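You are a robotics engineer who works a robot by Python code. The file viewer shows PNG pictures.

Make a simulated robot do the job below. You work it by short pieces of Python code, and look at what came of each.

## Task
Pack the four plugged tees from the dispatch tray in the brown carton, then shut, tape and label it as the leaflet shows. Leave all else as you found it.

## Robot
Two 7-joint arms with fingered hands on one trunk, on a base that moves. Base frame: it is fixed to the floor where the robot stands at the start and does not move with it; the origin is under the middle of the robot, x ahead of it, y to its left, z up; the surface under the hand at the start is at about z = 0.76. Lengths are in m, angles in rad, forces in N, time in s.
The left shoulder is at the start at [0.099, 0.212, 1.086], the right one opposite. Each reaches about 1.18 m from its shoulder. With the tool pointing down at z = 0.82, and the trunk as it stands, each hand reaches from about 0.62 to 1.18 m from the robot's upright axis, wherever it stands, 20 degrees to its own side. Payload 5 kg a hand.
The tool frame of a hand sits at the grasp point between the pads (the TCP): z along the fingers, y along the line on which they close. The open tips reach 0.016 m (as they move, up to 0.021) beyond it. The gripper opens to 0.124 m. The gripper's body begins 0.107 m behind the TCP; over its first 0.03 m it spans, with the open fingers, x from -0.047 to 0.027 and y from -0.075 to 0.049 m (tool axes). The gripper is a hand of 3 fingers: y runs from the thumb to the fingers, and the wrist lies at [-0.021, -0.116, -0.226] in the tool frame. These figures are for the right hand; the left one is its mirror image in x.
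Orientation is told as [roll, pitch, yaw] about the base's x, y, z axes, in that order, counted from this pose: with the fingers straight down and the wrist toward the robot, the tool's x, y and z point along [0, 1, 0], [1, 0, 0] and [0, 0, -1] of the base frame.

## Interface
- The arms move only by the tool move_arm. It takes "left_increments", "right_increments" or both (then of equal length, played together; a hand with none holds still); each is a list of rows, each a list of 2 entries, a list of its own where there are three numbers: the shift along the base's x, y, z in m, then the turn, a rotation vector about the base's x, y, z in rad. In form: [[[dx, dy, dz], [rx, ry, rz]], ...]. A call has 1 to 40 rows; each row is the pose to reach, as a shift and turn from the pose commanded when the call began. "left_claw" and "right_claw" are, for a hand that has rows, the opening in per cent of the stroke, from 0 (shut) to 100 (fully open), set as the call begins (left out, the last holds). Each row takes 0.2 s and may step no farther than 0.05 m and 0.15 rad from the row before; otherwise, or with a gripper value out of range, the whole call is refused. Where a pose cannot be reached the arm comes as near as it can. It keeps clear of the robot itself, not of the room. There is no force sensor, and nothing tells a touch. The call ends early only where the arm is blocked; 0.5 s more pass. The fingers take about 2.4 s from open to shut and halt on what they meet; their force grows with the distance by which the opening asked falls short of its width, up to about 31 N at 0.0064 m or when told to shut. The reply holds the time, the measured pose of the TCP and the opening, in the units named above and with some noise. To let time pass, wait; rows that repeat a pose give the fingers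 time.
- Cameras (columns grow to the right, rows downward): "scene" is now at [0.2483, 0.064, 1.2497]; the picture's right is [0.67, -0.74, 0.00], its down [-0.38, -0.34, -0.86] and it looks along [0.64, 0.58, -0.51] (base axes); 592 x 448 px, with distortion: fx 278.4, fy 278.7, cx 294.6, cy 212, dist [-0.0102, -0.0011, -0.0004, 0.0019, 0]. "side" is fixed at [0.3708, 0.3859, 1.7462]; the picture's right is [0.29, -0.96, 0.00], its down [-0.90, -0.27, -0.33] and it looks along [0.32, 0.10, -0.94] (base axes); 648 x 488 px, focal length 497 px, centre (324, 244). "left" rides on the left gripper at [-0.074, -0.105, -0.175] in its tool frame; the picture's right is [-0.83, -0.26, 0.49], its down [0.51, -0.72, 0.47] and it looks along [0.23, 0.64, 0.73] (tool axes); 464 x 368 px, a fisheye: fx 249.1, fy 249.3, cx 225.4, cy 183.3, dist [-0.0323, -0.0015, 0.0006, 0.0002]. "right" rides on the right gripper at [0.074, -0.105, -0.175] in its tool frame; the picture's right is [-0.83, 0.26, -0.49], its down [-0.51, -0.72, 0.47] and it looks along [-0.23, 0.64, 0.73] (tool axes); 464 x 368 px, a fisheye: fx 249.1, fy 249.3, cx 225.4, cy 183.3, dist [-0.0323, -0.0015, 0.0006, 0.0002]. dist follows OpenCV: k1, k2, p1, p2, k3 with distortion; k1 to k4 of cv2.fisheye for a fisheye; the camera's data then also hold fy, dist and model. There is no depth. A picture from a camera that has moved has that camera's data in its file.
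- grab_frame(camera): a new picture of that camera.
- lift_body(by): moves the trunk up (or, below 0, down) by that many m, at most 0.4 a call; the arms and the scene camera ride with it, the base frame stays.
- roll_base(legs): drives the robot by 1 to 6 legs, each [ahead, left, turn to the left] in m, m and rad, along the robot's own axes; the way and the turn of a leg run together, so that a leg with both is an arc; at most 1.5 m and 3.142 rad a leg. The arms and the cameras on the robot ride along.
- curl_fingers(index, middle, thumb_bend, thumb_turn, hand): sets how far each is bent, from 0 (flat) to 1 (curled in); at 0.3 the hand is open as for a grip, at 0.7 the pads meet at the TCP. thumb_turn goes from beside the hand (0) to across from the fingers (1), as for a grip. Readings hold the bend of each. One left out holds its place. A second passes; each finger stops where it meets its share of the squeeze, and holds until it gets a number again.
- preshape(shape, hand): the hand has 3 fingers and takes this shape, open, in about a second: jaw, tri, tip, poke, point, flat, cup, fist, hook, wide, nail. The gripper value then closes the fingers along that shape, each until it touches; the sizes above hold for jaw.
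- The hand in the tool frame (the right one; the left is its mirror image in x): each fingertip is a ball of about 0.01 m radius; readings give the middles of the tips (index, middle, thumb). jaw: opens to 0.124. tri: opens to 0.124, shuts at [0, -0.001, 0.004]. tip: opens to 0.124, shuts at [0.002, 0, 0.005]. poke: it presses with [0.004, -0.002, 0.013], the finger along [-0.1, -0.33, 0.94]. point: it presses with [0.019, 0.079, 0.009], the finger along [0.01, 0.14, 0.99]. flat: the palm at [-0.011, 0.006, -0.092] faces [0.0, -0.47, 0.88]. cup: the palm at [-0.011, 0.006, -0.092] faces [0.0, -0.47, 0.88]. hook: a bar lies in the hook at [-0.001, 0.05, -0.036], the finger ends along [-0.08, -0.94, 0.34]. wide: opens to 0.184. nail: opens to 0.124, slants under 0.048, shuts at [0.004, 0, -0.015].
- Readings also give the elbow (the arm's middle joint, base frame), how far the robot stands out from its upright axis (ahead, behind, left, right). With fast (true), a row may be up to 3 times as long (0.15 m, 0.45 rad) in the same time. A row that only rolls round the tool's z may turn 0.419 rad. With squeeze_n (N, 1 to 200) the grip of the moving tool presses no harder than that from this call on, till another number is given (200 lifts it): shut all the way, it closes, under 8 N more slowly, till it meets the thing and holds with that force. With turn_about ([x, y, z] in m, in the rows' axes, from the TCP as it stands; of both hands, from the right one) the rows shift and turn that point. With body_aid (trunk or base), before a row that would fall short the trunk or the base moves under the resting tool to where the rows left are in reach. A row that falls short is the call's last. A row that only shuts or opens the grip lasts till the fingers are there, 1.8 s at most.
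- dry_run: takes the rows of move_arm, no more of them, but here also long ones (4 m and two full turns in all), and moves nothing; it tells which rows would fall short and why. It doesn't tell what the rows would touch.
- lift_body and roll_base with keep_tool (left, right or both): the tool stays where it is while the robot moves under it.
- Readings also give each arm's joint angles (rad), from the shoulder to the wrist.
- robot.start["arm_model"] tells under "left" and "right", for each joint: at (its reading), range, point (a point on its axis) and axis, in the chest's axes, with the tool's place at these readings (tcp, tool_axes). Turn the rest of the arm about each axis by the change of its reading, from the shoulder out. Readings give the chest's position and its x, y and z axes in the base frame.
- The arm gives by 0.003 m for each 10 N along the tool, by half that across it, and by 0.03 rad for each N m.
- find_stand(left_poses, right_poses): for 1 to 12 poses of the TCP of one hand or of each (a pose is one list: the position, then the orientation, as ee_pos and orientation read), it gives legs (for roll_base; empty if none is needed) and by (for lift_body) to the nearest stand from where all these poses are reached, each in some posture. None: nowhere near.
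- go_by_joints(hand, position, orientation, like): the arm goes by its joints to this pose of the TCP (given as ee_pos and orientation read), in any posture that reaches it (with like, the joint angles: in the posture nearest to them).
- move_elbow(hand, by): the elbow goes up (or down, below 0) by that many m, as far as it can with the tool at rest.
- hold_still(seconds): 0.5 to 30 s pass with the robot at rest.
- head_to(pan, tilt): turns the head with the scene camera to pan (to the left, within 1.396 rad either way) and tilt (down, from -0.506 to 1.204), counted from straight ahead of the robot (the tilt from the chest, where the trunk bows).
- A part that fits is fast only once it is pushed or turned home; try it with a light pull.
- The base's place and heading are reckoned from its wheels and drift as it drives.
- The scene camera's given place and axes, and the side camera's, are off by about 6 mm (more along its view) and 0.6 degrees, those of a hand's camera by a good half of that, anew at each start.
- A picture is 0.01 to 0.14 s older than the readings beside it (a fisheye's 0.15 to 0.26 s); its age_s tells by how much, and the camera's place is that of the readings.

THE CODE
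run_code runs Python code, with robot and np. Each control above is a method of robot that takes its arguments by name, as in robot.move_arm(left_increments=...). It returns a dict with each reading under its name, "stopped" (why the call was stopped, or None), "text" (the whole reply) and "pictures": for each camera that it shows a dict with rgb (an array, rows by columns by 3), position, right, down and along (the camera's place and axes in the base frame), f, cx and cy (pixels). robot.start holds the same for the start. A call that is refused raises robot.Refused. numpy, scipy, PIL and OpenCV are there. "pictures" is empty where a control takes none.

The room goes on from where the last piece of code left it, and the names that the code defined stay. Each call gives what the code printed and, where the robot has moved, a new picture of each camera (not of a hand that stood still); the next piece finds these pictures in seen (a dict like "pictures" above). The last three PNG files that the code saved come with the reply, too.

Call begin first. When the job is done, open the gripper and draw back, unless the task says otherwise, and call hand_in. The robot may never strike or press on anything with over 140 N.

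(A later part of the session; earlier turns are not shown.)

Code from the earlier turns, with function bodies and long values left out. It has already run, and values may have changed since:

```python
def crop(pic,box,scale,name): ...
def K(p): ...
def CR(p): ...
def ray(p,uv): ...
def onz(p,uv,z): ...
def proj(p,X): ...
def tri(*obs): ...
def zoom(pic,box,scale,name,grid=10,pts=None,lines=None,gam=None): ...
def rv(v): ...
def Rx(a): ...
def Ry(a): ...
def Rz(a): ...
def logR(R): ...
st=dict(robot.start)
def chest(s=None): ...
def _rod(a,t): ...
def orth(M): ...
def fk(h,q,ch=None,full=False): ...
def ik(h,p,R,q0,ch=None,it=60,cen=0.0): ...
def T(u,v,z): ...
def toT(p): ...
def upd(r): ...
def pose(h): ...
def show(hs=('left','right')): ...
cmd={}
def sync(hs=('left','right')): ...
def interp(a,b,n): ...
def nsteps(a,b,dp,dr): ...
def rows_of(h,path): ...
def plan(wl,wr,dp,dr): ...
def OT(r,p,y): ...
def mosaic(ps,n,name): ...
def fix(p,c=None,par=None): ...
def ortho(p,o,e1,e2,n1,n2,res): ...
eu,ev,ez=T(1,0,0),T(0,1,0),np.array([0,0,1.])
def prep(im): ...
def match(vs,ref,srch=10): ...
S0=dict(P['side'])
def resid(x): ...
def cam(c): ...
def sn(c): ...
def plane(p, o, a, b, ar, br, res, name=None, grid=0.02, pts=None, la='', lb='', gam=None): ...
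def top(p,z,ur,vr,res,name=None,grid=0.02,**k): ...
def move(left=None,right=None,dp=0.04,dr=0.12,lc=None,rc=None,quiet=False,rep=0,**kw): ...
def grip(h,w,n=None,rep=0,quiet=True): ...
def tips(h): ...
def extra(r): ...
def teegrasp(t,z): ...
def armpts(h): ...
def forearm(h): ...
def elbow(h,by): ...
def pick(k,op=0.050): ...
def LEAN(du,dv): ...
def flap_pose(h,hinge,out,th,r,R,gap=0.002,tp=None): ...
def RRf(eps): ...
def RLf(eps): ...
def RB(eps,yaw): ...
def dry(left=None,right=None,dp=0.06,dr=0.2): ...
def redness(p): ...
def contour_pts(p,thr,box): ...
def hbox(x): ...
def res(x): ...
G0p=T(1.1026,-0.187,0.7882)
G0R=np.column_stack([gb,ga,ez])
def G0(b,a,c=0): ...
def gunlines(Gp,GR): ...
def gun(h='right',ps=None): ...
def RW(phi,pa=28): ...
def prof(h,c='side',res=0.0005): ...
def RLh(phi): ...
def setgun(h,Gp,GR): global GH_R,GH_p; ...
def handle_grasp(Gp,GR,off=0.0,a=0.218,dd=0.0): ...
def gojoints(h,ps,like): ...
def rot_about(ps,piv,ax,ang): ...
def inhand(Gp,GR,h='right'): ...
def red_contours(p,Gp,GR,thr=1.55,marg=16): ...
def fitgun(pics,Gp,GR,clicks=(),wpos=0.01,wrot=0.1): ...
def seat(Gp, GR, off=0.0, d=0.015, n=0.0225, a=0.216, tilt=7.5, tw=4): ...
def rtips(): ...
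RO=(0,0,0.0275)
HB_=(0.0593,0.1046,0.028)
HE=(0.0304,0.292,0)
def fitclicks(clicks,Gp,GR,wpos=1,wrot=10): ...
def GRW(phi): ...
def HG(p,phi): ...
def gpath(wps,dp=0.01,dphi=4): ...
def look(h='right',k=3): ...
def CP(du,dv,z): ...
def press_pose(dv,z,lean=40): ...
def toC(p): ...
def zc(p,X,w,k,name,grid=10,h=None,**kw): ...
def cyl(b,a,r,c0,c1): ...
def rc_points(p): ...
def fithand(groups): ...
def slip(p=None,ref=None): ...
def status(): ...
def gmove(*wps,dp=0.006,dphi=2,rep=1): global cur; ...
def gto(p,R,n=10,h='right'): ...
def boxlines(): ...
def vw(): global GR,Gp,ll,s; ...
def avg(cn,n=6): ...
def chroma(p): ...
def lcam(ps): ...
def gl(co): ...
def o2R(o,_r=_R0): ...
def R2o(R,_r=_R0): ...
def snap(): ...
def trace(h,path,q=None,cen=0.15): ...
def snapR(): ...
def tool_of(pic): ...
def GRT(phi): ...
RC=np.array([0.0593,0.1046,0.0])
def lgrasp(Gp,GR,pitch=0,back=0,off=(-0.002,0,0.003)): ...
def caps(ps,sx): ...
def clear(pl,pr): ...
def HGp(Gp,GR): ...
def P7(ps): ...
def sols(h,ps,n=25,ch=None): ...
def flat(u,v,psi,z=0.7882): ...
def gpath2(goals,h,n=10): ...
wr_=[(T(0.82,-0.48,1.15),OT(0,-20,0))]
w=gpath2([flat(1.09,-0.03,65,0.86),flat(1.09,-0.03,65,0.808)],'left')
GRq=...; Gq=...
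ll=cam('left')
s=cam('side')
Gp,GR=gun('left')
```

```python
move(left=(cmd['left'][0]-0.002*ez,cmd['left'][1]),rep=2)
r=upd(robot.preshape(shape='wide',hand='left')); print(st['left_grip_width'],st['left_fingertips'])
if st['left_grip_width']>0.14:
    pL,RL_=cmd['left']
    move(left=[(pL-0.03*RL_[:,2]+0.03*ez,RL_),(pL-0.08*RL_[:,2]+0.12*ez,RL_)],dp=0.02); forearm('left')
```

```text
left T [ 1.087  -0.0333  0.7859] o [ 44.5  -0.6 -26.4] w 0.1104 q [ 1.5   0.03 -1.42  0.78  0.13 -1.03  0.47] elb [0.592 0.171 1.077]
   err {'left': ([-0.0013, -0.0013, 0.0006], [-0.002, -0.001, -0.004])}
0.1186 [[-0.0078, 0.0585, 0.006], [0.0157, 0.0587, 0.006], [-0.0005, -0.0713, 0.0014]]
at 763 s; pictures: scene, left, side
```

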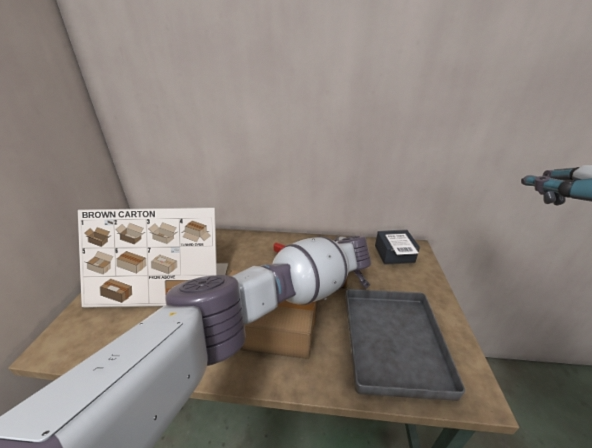

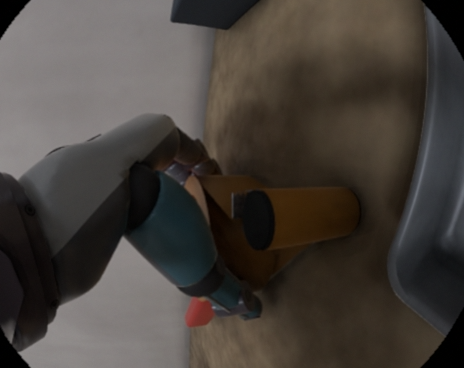

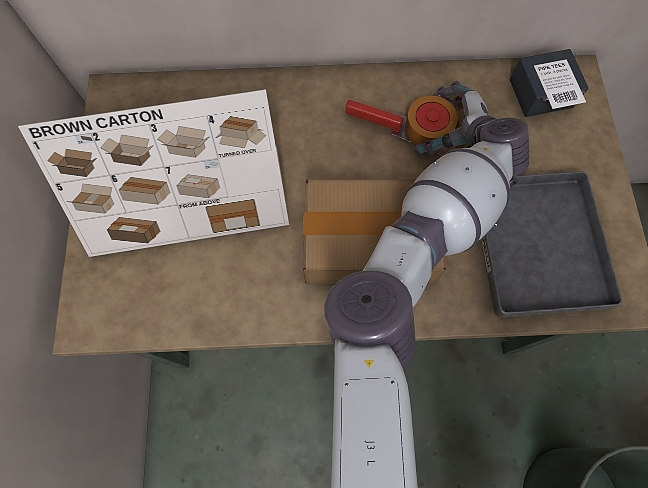

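```python
print(r['text'][-900:])
move(left=cmd['left'],lc=100,rep=5); print(st['left_shape'],st['left_grip_width'],st['left_fingertips'],st['left_bend'])
```

```text
_bend: [0.38, 0.38, 0.38, 0.99]
left_fingertips: [[-0.0078, 0.0585, 0.006], [0.0157, 0.0587, 0.006], [-0.0005, -0.0713, 0.0014]]
left_joint angles: [1.503, 0.026, -1.419, 0.785, 0.136, -1.028, 0.466]
left_elbow: [0.4988, 0.3612, 1.0773]
right_ee_pos: [0.9323, -0.1764, 1.1512]
right_orientation: [0.008, -0.355, 0.336]
right_grip_width: 0.0399
right_shape: hook
right_bend: [0.6, 0.52, 0.76, 0.13]
right_fingertips: [[0.012, 0.0412, -0.0202], [-0.0139, 0.0469, -0.0114], [0.0622, 0.0594, -0.052]]
right_joint angles: [1.831, 1.475, -1.342, 2.03, 0.969, -0.836, 0.78]
right_elbow: [0.4593, -0.5777, 1.2822]
trunk travel left (down, up): [-0.477, 0.087]
robot x, y, heading: [0.0974, 0.0211, 0.335]
stands out: [1.067, 0.26, 0.282, 0.765]
chest position: [0.1384, 0.0343, 1.2925]
chest axes: [[0.8705, 0.3037, -0.3873], [-0.3294, 0.9442, 0.0001], [0.3657, 0.1275, 0.9219]]
head pan, tilt: [0.101, 0.55]
left T [ 1.0865 -0.0336  0.7849] o [ 44.5  -0.3 -26.4] w 0.1838 q [ 1.5   0.02 -1.42  0.78  0.14 -1.02  0.47] elb [0.593 0.166 1.077]
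   err {'left': ([-0.0018, -0.0017, -0.0004], [0.0, 0.002, -0.004])}
wide 0.1838 [[-0.0097, 0.1009, -0.0188], [0.0152, 0.1019, -0.0179], [0.0002, -0.1025, -0.0199]] [0.15, 0.16, 0.0, 1.0]
at 766 s; pictures: scene, left, side
```

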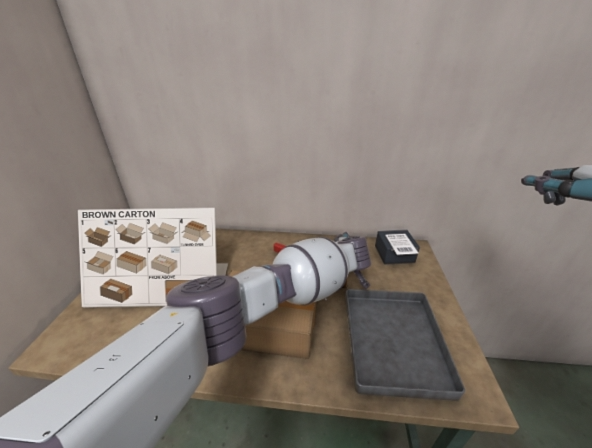

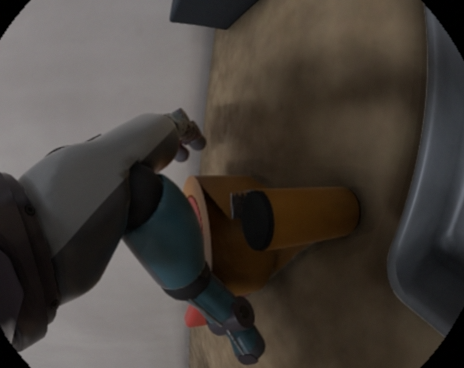

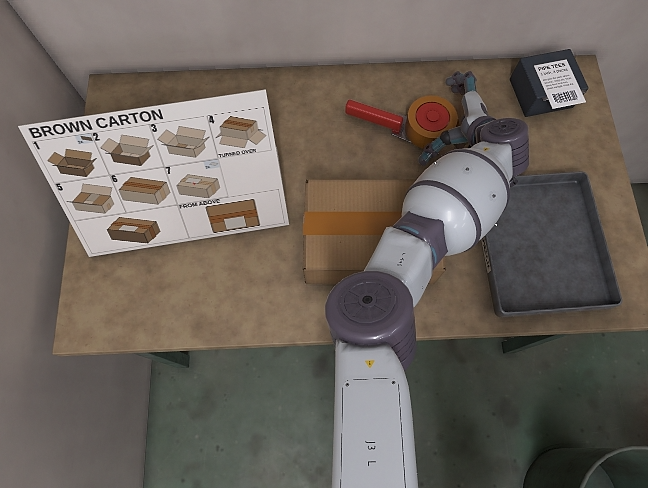

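```python
pL,RL_=cmd['left']
wp=[(pL-0.02*RL_[:,2]+0.03*ez,RL_),(pL-0.07*RL_[:,2]+0.14*ez,RL_),(T(0.90,0.10,1.12),OT(25,-15,-25)),(T(0.74,0.45,1.10),OT(0,-20,-20))]
if dry(left=wp):
    move(left=wp[:2],dp=0.02,quiet=True); move(left=wp[2:]); forearm('left')
    s=cam('side'); c=cam('scene')
    Gq,GRq=fitgun([s,c],*flat(1.089,-0.03,65))
    print(toT(Gq+GRq@RC),toT(GRq[:,1]),toT(GRq[:,2]))
    zoom(s,(330,60,520,190),6,'a.png',10,gam=0.8,lines=gunlines(Gq,GRq)+gunlines(G0p,G0R))
    zoom(S0,(330,60,520,190),6,'b.png',10,gam=0.8)
```

```text
['every row is in reach']
left T [0.7383 0.4514 1.099 ] o [  0.1 -20.1 -20.3] w 0.1838 q [ 1.26  1.7  -0.96  2.07  1.5  -0.45  0.12] elb [0.157 0.676 1.326]
   err {'left': ([-0.0017, 0.0014, -0.001], [0.001, -0.002, -0.005])}
left elbow [0.154 0.675 1.325] bulge [0.393 0.612 1.295] wrist [0.571 0.536 1.27 ]
fit [-0.0014  0.0006 -0.0055] [1.7 5.3 0.7] med [np.float64(0.29), np.float64(0.42)]
[ 1.0885 -0.0288  0.7796] [0.4125 0.9105 0.0295] [ 0.0715 -0.0647  0.9953]
at 774 s; pictures: scene, left, side, a.png, b.png
```

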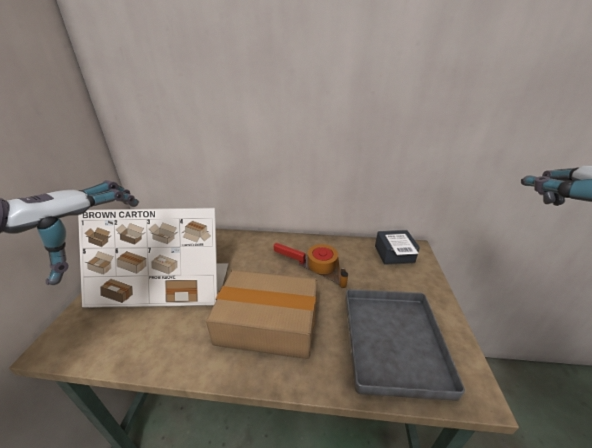

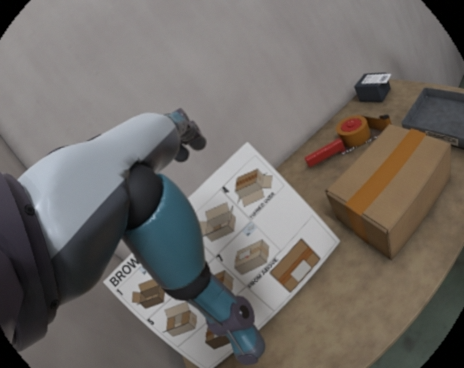

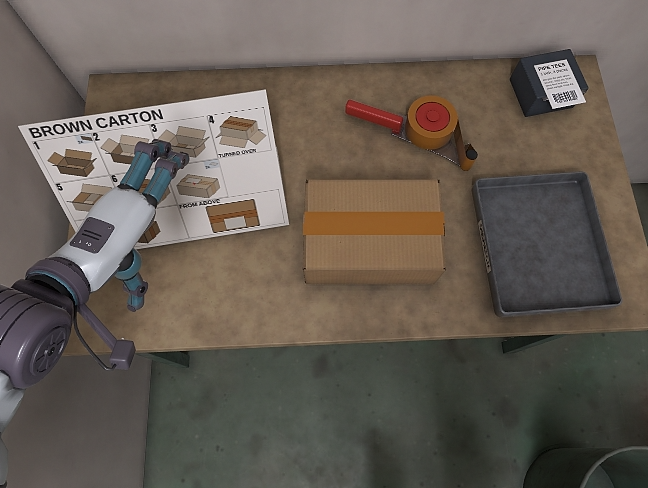

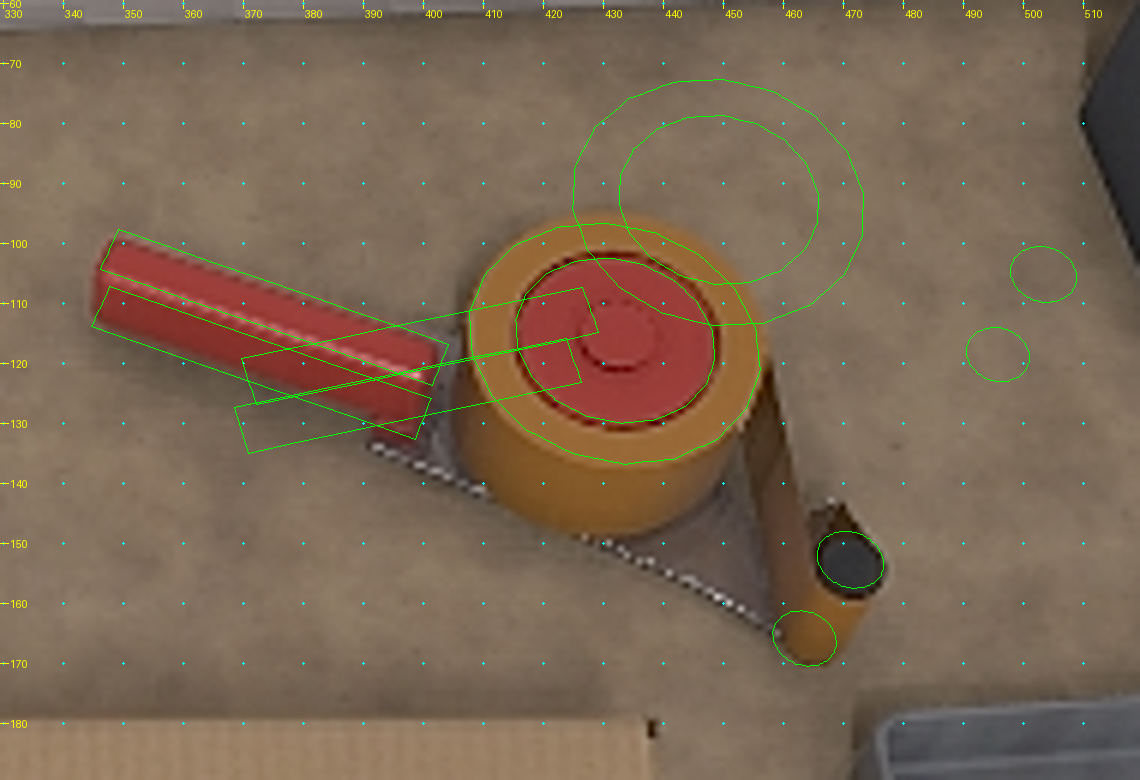

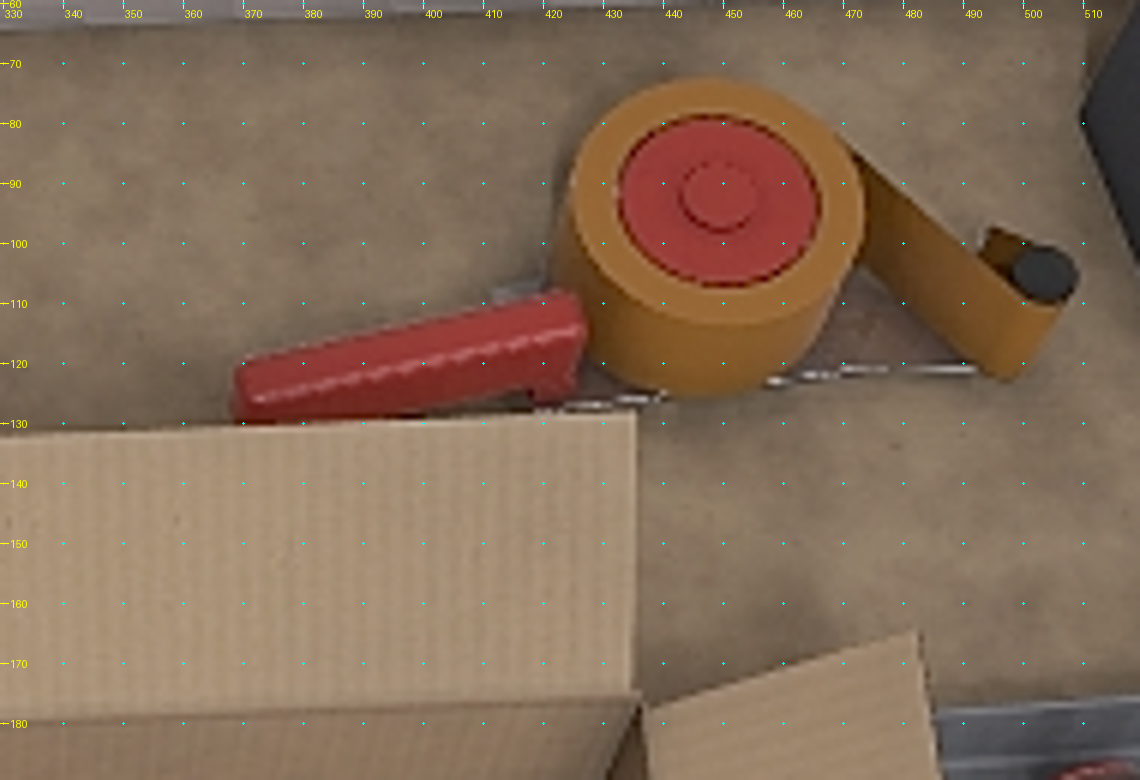

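```python
def flatfit(s,hub,rol):
    H=onz(s,hub,0.7882+0.028); Q=onz(s,rol,0.7882+0.0275); d=toT(H-Q)
    psi=np.degrees(np.arctan2(d[1],d[0]))+np.degrees(np.arctan2(0.0593,0.1046)); print('roll',toT(H),'dist',np.linalg.norm(d).round(4),'psi',psi.round(1))
    return flat(*toT(H)[:2],psi)
flatfit(S0,(449.3,92.3),(503.6,105.2))
Gp,GR=flatfit(s,(432.3,115.5),(471.2,153.6))
gR=lgrasp(Gp,GR,0,off=(0,0.003,0.003))
r=upd(robot.preshape(shape='wide',hand='right')); sync(['right'])
wp=[(T(0.92,-0.25,1.05),OT(0,-10,-10)),(gR[0]+0.12*ez,gR[1])]
if dry(right=wp+[gR]):
    move(right=wp,rc=82,rep=1); forearm('right'); print(st['right_grip_width'])
    rr=cam('right'); zoom(rr,(0,0,464,368),2.5,'a.png',50,gam=0.7,lines=gunlines(Gp,GR))
```

```text
roll [ 1.1517 -0.0762  0.8162] dist 0.1216 psi 100.6
roll [ 1.0849 -0.0282  0.8162] dist 0.1201 psi 65.5
['every row is in reach']
right T [ 1.0891 -0.0237  0.9099] o [ -0.1   0.3 -24.4] w 0.15 q [ 1.74  0.14 -1.45  0.88  0.72 -1.26  1.27] elb [ 0.623 -0.263  1.18 ]
   err {'right': ([0.003, 0.0017, -0.0013], [0.002, 0.006, 0.002])}
right elbow [ 0.625 -0.262  1.178] bulge [ 0.831 -0.125  1.15 ] wrist [0.977 0.005 1.134]
0.15
at 779 s; pictures: scene, right, side, a.png
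```

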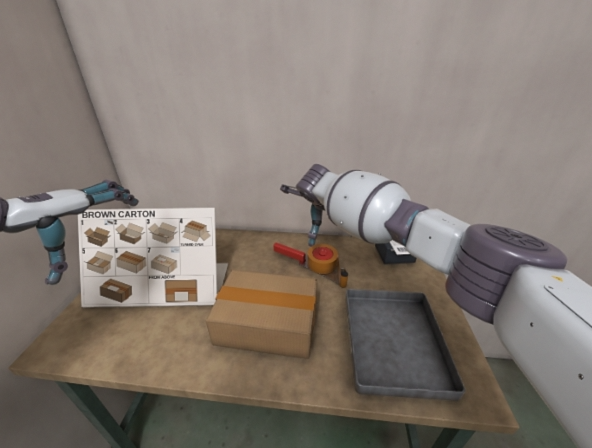

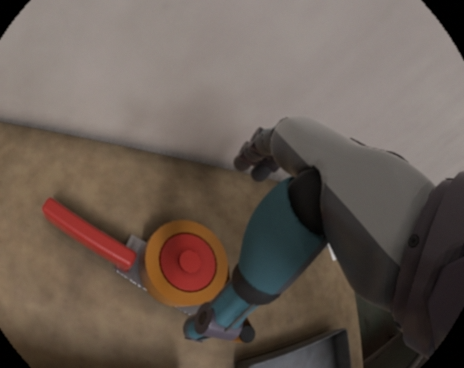

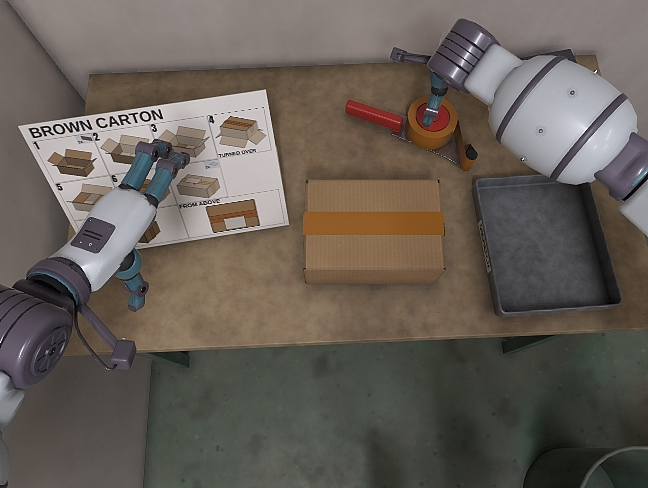

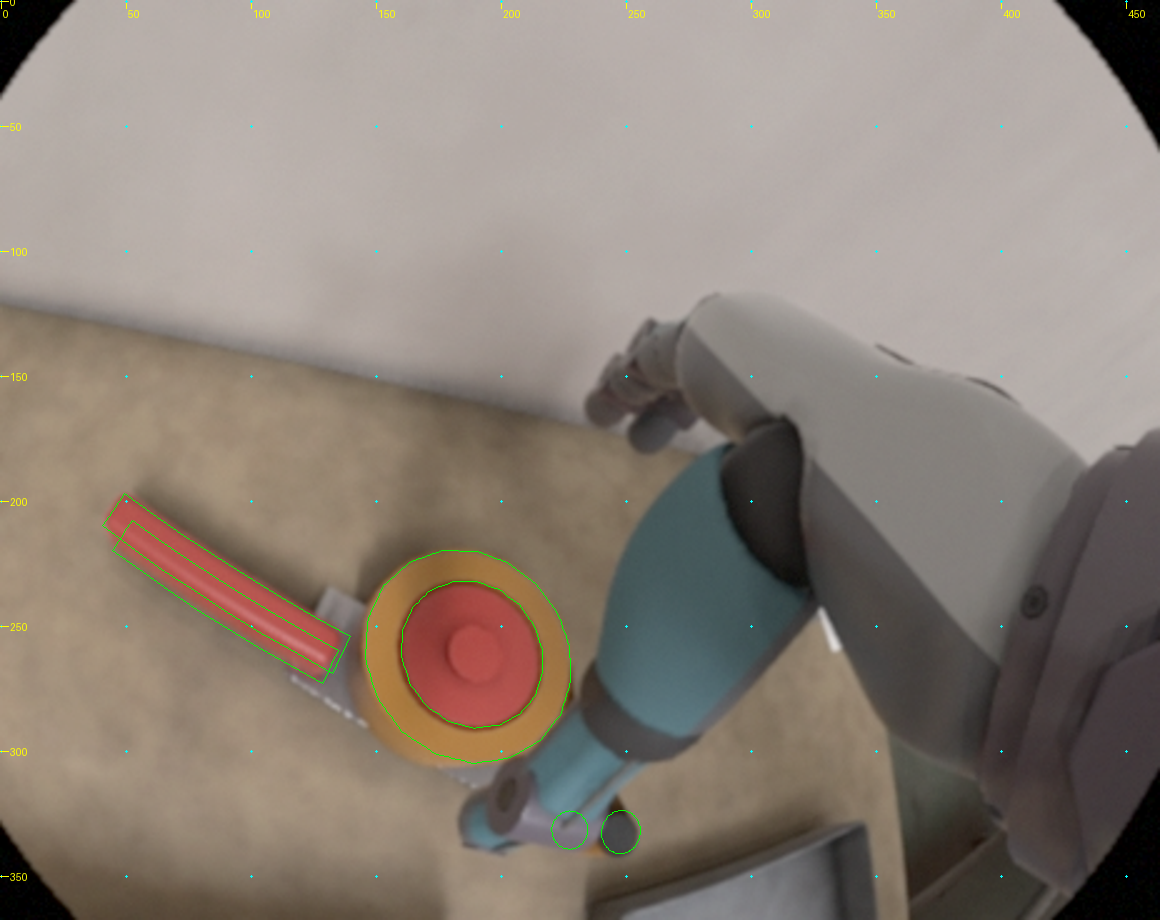

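```python
move(right=gR,dp=0.02,rep=2)
move(right=gR,rc=0,rep=4,squeeze_n=200); print(st['right_grip_width'],st['right_fingertips'])
setgun('right',Gp,GR)
move(right=(gR[0]+0.022*ez,gR[1]),dp=0.008,rep=1); print(st['right_grip_width'])
rr=cam('right'); zoom(rr,(0,80,464,368),2.5,'a.png',50,gam=0.7,lines=gunlines(*gun('right')))
```

```text
right T [ 1.0903 -0.0236  0.7894] o [ -0.1   0.3 -24.3] w 0.15 q [ 1.61  0.04 -1.47  0.66  0.66 -1.08  1.27] elb [ 0.611 -0.215  1.124]
   err {'right': ([0.0041, 0.0018, -0.0018], [0.002, 0.006, 0.003])}
right T [ 1.0899 -0.0233  0.7898] o [ -0.2   0.3 -24.4] w 0.1068 q [ 1.61  0.04 -1.47  0.65  0.66 -1.08  1.27] elb [ 0.611 -0.215  1.124]
   err {'right': ([0.0038, 0.0021, -0.0014], [-0.0, 0.007, 0.002])}
0.1068 [[0.0089, 0.0587, 0.006], [-0.0157, 0.0589, 0.0045], [0.0017, -0.0649, 0.0039]]
roller [ 0.9876 -0.0988  0.7882] a [0.4143 0.9101 0.    ] c [0. 0. 1.]
right T [ 1.0907 -0.0246  0.8114] o [ -0.1   0.2 -24.4] w 0.1069 q [ 1.64  0.07 -1.48  0.72  0.68 -1.12  1.28] elb [ 0.611 -0.23   1.138]
   err {'right': ([0.0045, 0.0008, -0.0018], [0.001, 0.004, 0.002])}
0.1069
at 786 s; pictures: scene, right, side, a.png
```

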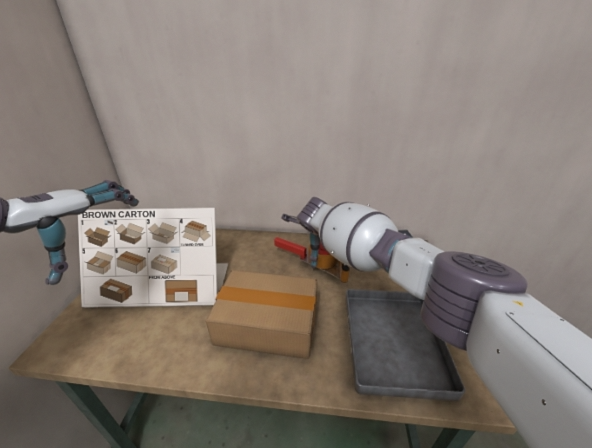

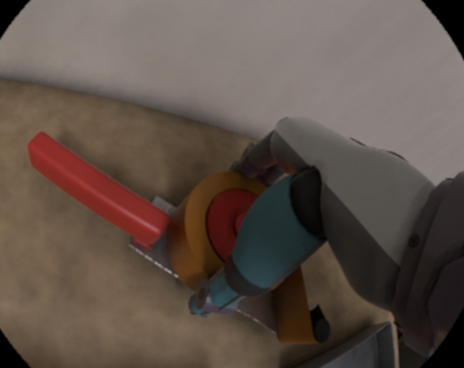

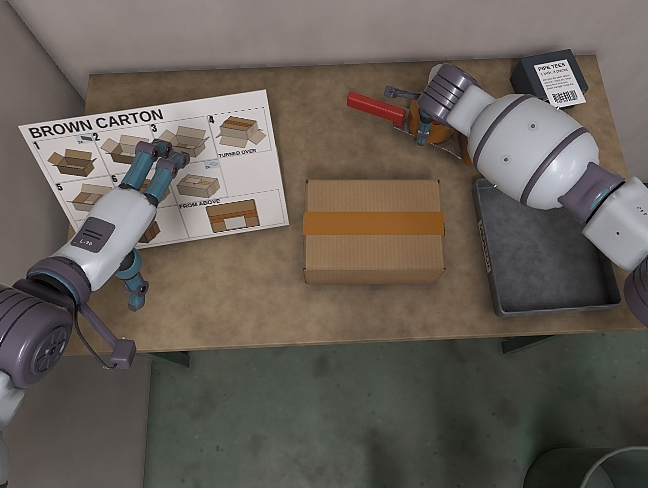

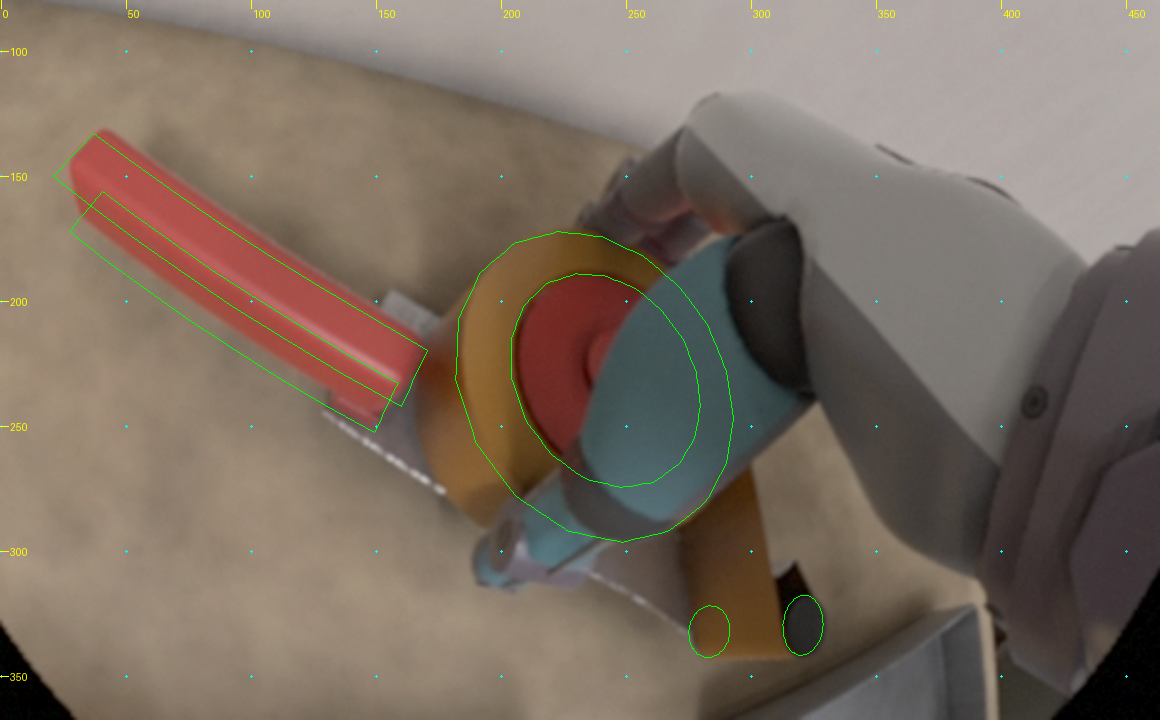

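```python
w=gpath2([(G0p+0.02*ez,G0R)],'right'); w2_=HGp(G0p-0.0005*ez,G0R)
if dry(right=w+[w2_]):
    move(right=w,dp=0.015,dr=0.05,rep=1); forearm('right')
    move(right=HGp(G0p+0.006*ez,G0R),dp=0.005,rep=1)
    move(right=HGp(G0p+0.001*ez,G0R),dp=0.003,rep=2)
    print(toT(gun('right')[0]),toT(gun('right')[0]-G0p))
    rr=cam('right'); zoom(rr,(0,80,464,368),2.5,'a.png',50,gam=0.7,lines=gunlines(G0p,G0R))
```

```text
['right hand would fall short: row 8 (row 8: the arm is stretched; short by 0.02 m and 0.0 rad; the last pose is in reach with the trunk moved by -0.05 m; with body_aid the robot looks for a place from which the rows are in reach)']
at 786 s; pictures: scene, side
```

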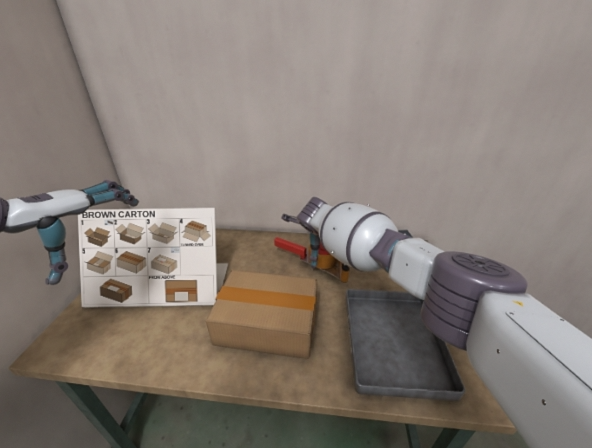

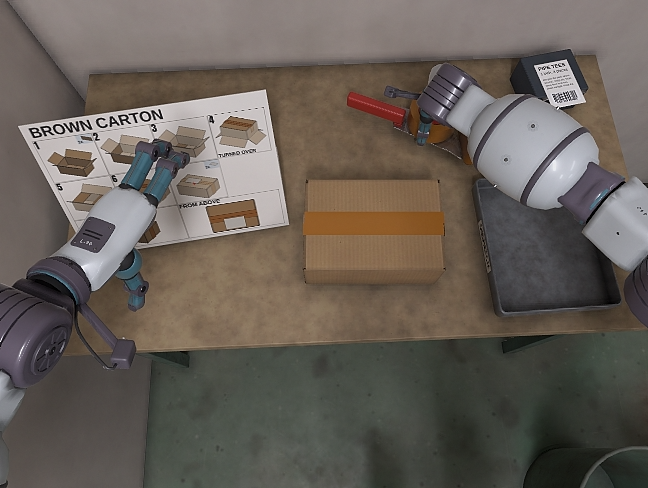

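```python
r=upd(robot.preshape(shape='jaw',hand='left')); sync(['left'])
move(left=(T(0.76,0.36,1.12),OT(0,-20,-20)),lc=30); elbow('left',-0.15); sync(['left'])
r=upd(robot.lift_body(by=-0.08,keep_tool='both')); print(r['stopped'],extra(r)); show(); forearm('left'); forearm('right'); sync()
print(toT(np.array(st['chest position'])), st['right_grip_width'])
w=gpath2([(G0p+0.02*ez,G0R)],'right'); w2_=HGp(G0p-0.0005*ez,G0R)
okk=dry(right=w+[w2_])
```

```text
left T [0.7644 0.3589 1.1187] o [  0.1 -19.8 -19.9] w 0.0371 q [ 1.29  1.53 -0.87  2.16  1.18 -0.67  0.46] elb [0.22  0.672 1.275]
   err {'left': ([0.0044, -0.0011, -0.0013], [0.002, 0.003, 0.003])}
None []
left elbow [0.237 0.643 1.127] bulge [0.447 0.544 1.216] wrist [0.596 0.443 1.291]
None []
left T [0.764  0.3587 1.1192] o [  0.1 -19.8 -19.9] w 0.0369 q [ 0.86  1.29  0.05  2.18  1.27 -1.1   0.31] elb [0.264 0.656 1.086]
right T [ 1.0909 -0.0244  0.8117] o [ -0.2   0.2 -24.4] w 0.1165 q [ 1.83  0.18 -1.44  0.97  0.69 -1.29  1.32] elb [ 0.641 -0.278  1.082]
left elbow [0.266 0.655 1.088] bulge [0.46  0.549 1.202] wrist [0.597 0.442 1.292]
right elbow [ 0.641 -0.28   1.083] bulge [ 0.839 -0.133  1.054] wrist [0.978 0.004 1.038]
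[ 0.1637 -0.015   1.2116] 0.1165
['every row is in reach']
at 793 s; pictures: scene, right, left, side
```

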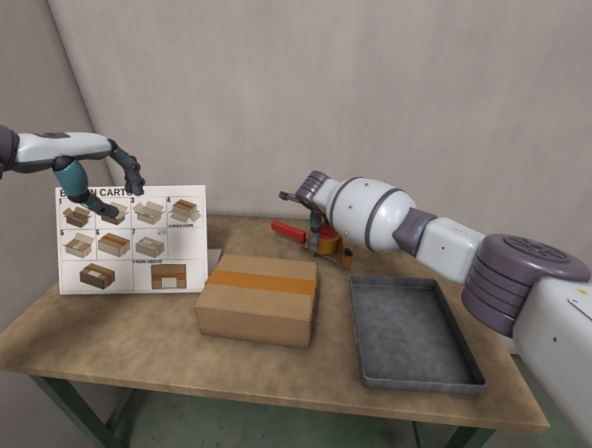

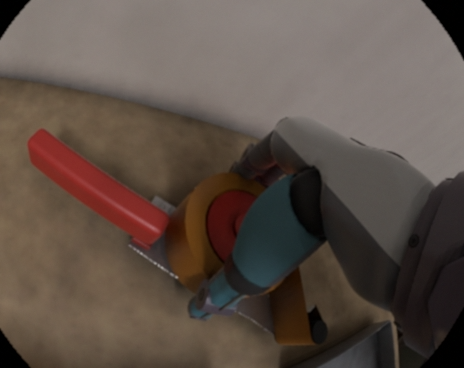

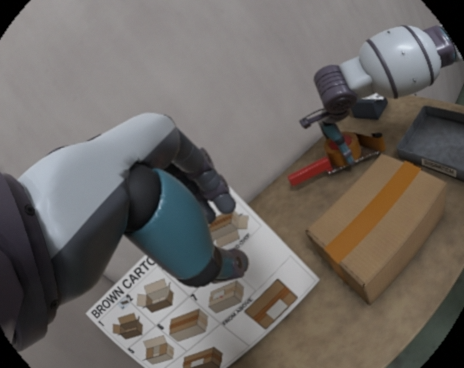

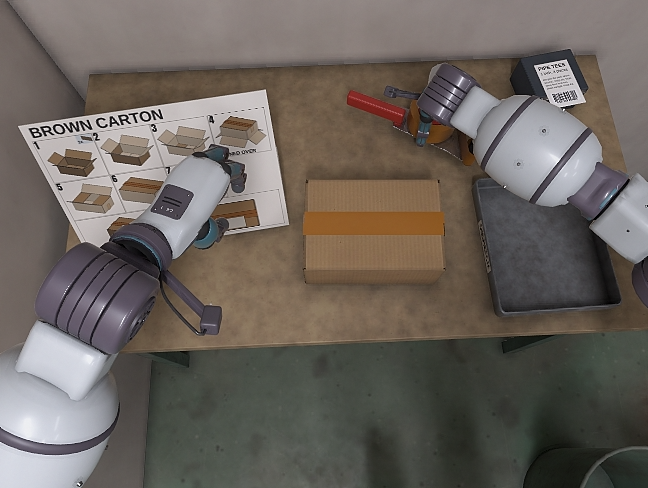

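```python
print(st['right_fingertips'],st['right_bend'])
move(right=w,dp=0.015,dr=0.05,rep=1,rc=0); forearm('right'); print(st['right_fingertips'])
move(right=HGp(G0p+0.007*ez,G0R),dp=0.005,rep=1)
move(right=HGp(G0p+0.001*ez,G0R),dp=0.003,rep=2)
print(toT(gun('right')[0]),toT(gun('right')[0]-G0p))
rr=cam('right'); zoom(rr,(0,80,464,368),2.5,'a.png',50,gam=0.7,lines=gunlines(G0p,G0R))
```

```text
[[0.0079, 0.0593, 0.0061], [-0.0158, 0.0581, 0.0058], [-0.0014, -0.0681, 0.0031]] [0.37, 0.38, 0.34, 0.98]
right T [ 1.1453 -0.0661  0.8094] o [-0.1  0.3 10.3] w 0.1168 q [ 1.83  0.21 -1.36  0.75  1.02 -0.89  0.44] elb [ 0.639 -0.297  1.083]
   err {'right': ([0.0017, 0.0006, -0.0004], [0.002, -0.001, -0.001])}
right elbow [ 0.637 -0.295  1.085] bulge [ 0.866 -0.203  1.053] wrist [ 1.035 -0.106  1.036]
[[0.0079, 0.0593, 0.0061], [-0.0149, 0.058, 0.0058], [-0.0014, -0.0681, 0.0031]]
right T [ 1.1432 -0.068   0.7953] o [-0.1  0.2 10.3] w 0.1168 q [ 1.81  0.21 -1.36  0.75  1.01 -0.87  0.45] elb [ 0.635 -0.297  1.076]
   err {'right': ([-0.0005, -0.0013, -0.0015], [0.003, -0.003, -0.001])}
right T [ 1.1441 -0.0655  0.7908] o [-0.3  0.3 10.3] w 0.1169 q [ 1.81  0.2  -1.36  0.74  1.01 -0.87  0.44] elb [ 0.636 -0.294  1.074]
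   err {'right': ([0.0005, 0.0011, 0.0], [-0.002, -0.0, -0.001])}
[ 1.1029 -0.1858  0.7894] [0.0003 0.0012 0.0012]
at 799 s; pictures: scene, right, side, a.png
```

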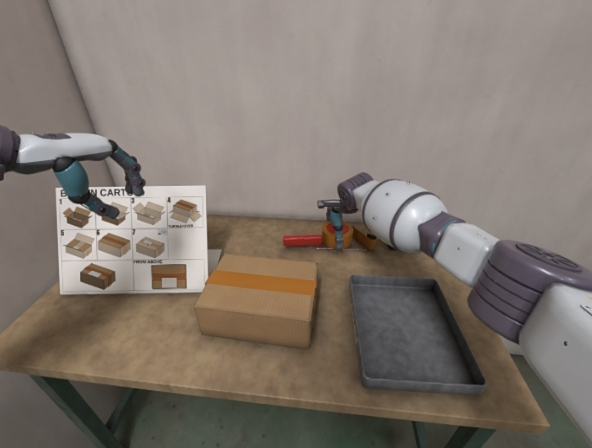

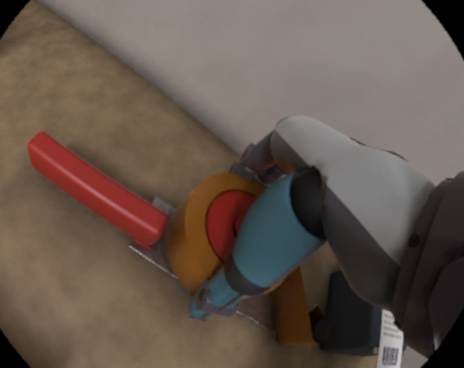

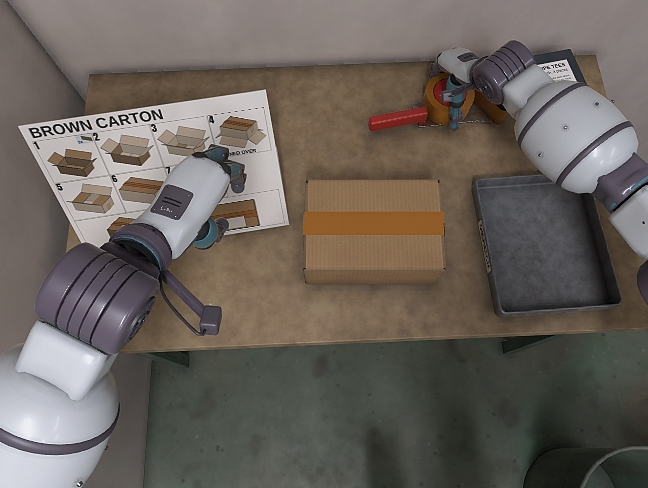

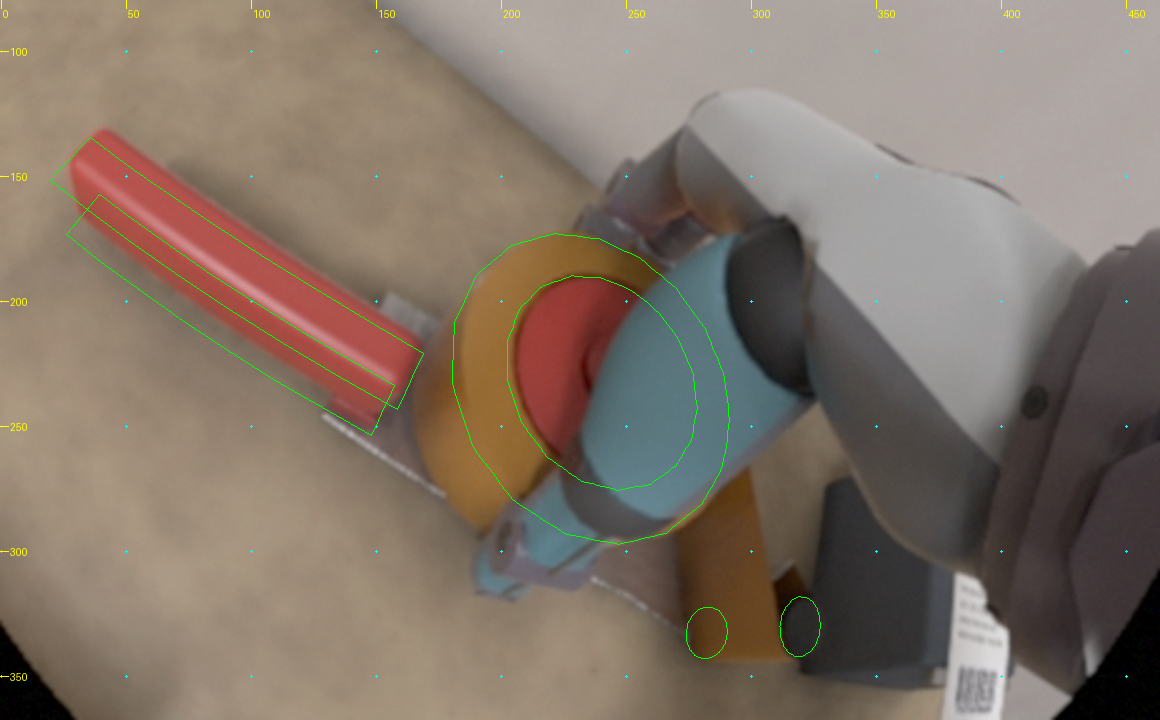

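```python
move(right=HGp(G0p-0.001*ez,G0R),dp=0.003,rep=2,quiet=True)
move(right=cmd['right'],rc=85,rep=5); print(st['right_fingertips'])
if st['right_grip_width']>0.135:
    move(right=(cmd['right'][0]+0.10*ez-0.01*eu,cmd['right'][1]),dp=0.02,quiet=True)
    move(right=(T(1.06,-0.40,1.0),OT(0,0,10)),rep=1); forearm('right')
    s=cam('side'); rr=cam('right')
    zoom(s,(330,40,620,190),4,'a.png',20,gam=0.8,lines=gunlines(G0p,G0R))
    zoom(rr,(0,0,464,368),2.5,'b.png',50,gam=0.7)
```

```text
right T [ 1.1439 -0.0669  0.7878] o [-0.1  0.3 10.3] w 0.1567 q [ 1.8   0.2  -1.36  0.73  1.01 -0.86  0.44] elb [ 0.634 -0.291  1.075]
   err {'right': ([0.0002, -0.0003, -0.001], [0.002, -0.001, -0.001])}
[[0.0081, 0.087, -0.0073], [-0.0162, 0.0875, -0.0056], [0.0004, -0.0886, -0.0088]]
right T [ 1.0585 -0.4022  1.0046] o [ 0.1  0.1 10.2] w 0.1568 q [ 1.94  0.81 -1.23  1.19  1.28 -1.11  0.17] elb [ 0.523 -0.552  1.16 ]
   err {'right': ([-0.0015, -0.0022, 0.0046], [0.002, 0.001, 0.003])}
right elbow [ 0.524 -0.553  1.161] bulge [ 0.766 -0.507  1.196] wrist [ 0.948 -0.444  1.23 ]
at 806 s; pictures: scene, right, side, a.png, b.png
```

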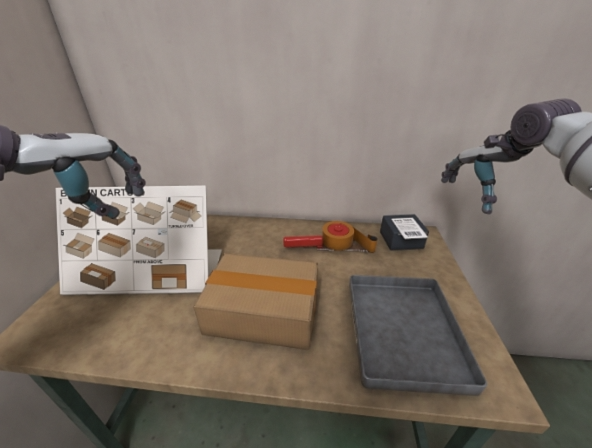

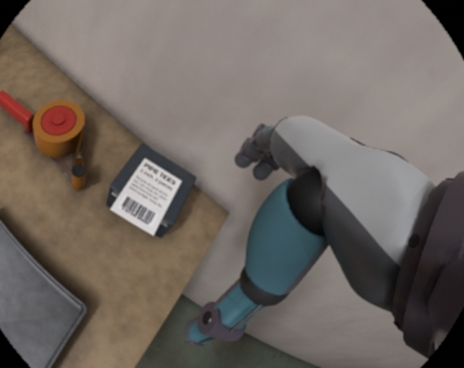

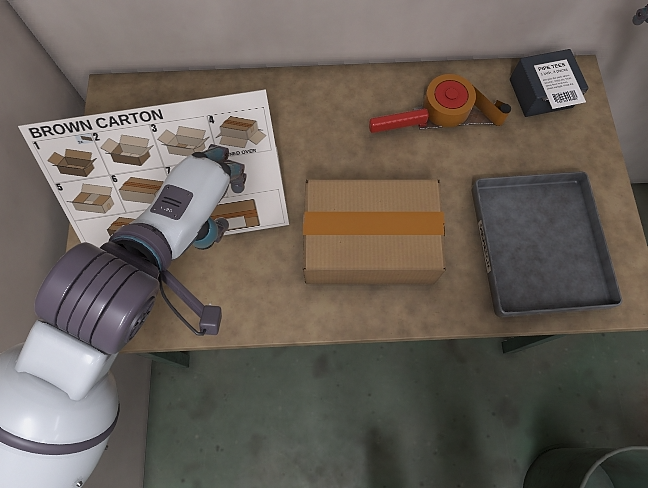

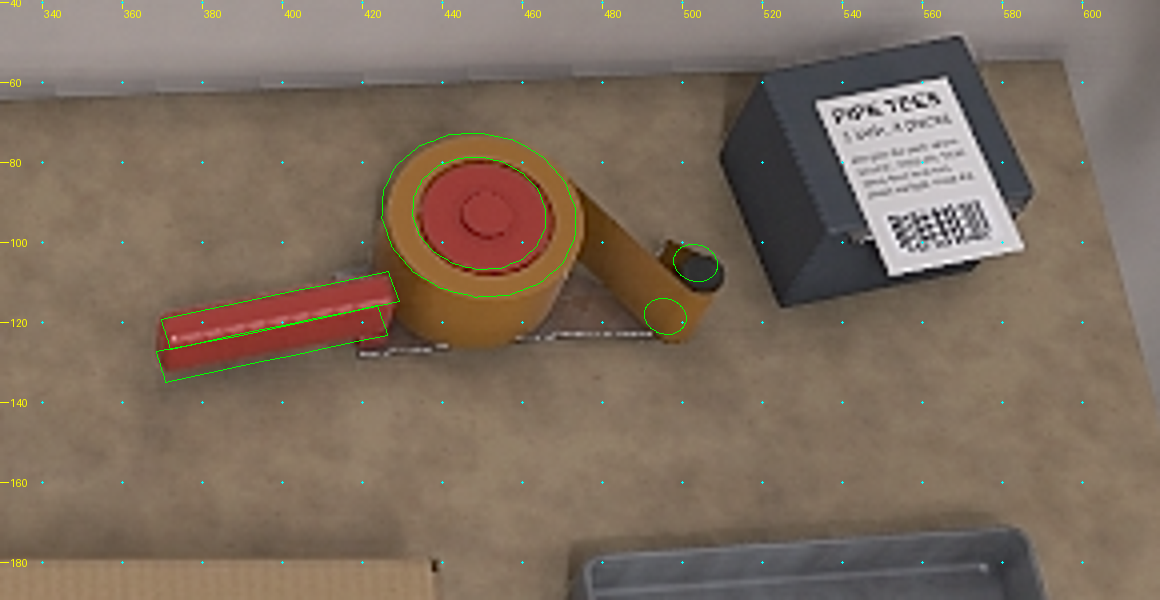

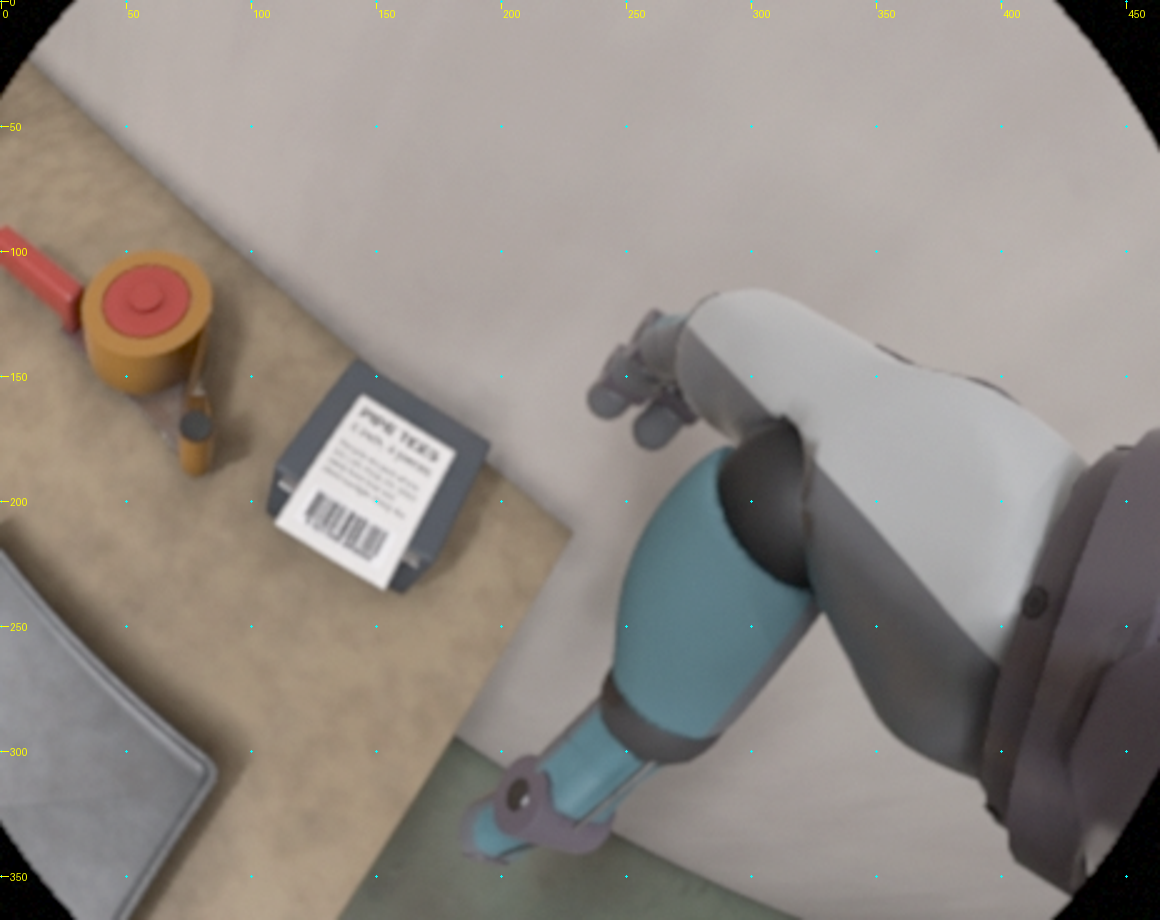

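```python
rrA=avg('right',3); sA2=avg('side',3)
mosaic([zoom(sA2,(505,40,595,125),10,None,10),zoom(rrA,(100,135,200,245),8,None,10)],2,'a.png')
for a_,b_ in zip([(533.2,64.3),(566.2,58.3),(585.5,101.7),(551.5,108.3)],[(144.4,157.2),(181.6,180.4),(153.8,234.8),(109.6,208.4)]):
    X,e=tri((sA2,a_),(rrA,b_)); print(toT(X),e)
rr=cam('right'); pa_,Ra_=pose('right')
RC_p=Ra_.T@(np.array(rr['position'])-pa_); RC_ax={k:Ra_.T@np.array(rr[k]) for k in('right','down','along')}
def rcam(ps):
    q=dict(rrA); q['position']=ps[0]+ps[1]@RC_p
    for k in RC_ax: q[k]=ps[1]@RC_ax[k]
    return q
tgL=T(1.09,-0.31,0.83)
for ps in[(T(1.02,-0.50,0.84),OT(0,-25,30)),(T(1.05,-0.47,0.83),OT(0,-30,20)),(T(1.08,-0.47,0.84),OT(0,-30,45))]:
    print(proj(rcam(ps),tgL),toT(rcam(ps)['position']),toT(caps(ps,1)[0][0]))
```

```text
[ 1.1916 -0.2627  0.8324] [0.4, 0.5]
[ 1.2038 -0.3391  0.8322] [0.3, 0.4]
[ 1.0911 -0.3582  0.8301] [0.1, 0.2]
[ 1.0777 -0.2811  0.8315] [0.2, 0.4]
[146.349  121.3137] [ 0.837  -0.5244  0.9561] [ 0.8567 -0.6185  0.9958]
[124.9642 129.625 ] [ 0.8566 -0.4655  0.9308] [ 0.8566 -0.5627  0.9677]
[148.7663 143.9641] [ 0.9028 -0.5476  0.9408] [ 0.9439 -0.6358  0.9777]
at 806 s; pictures: a.png
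```

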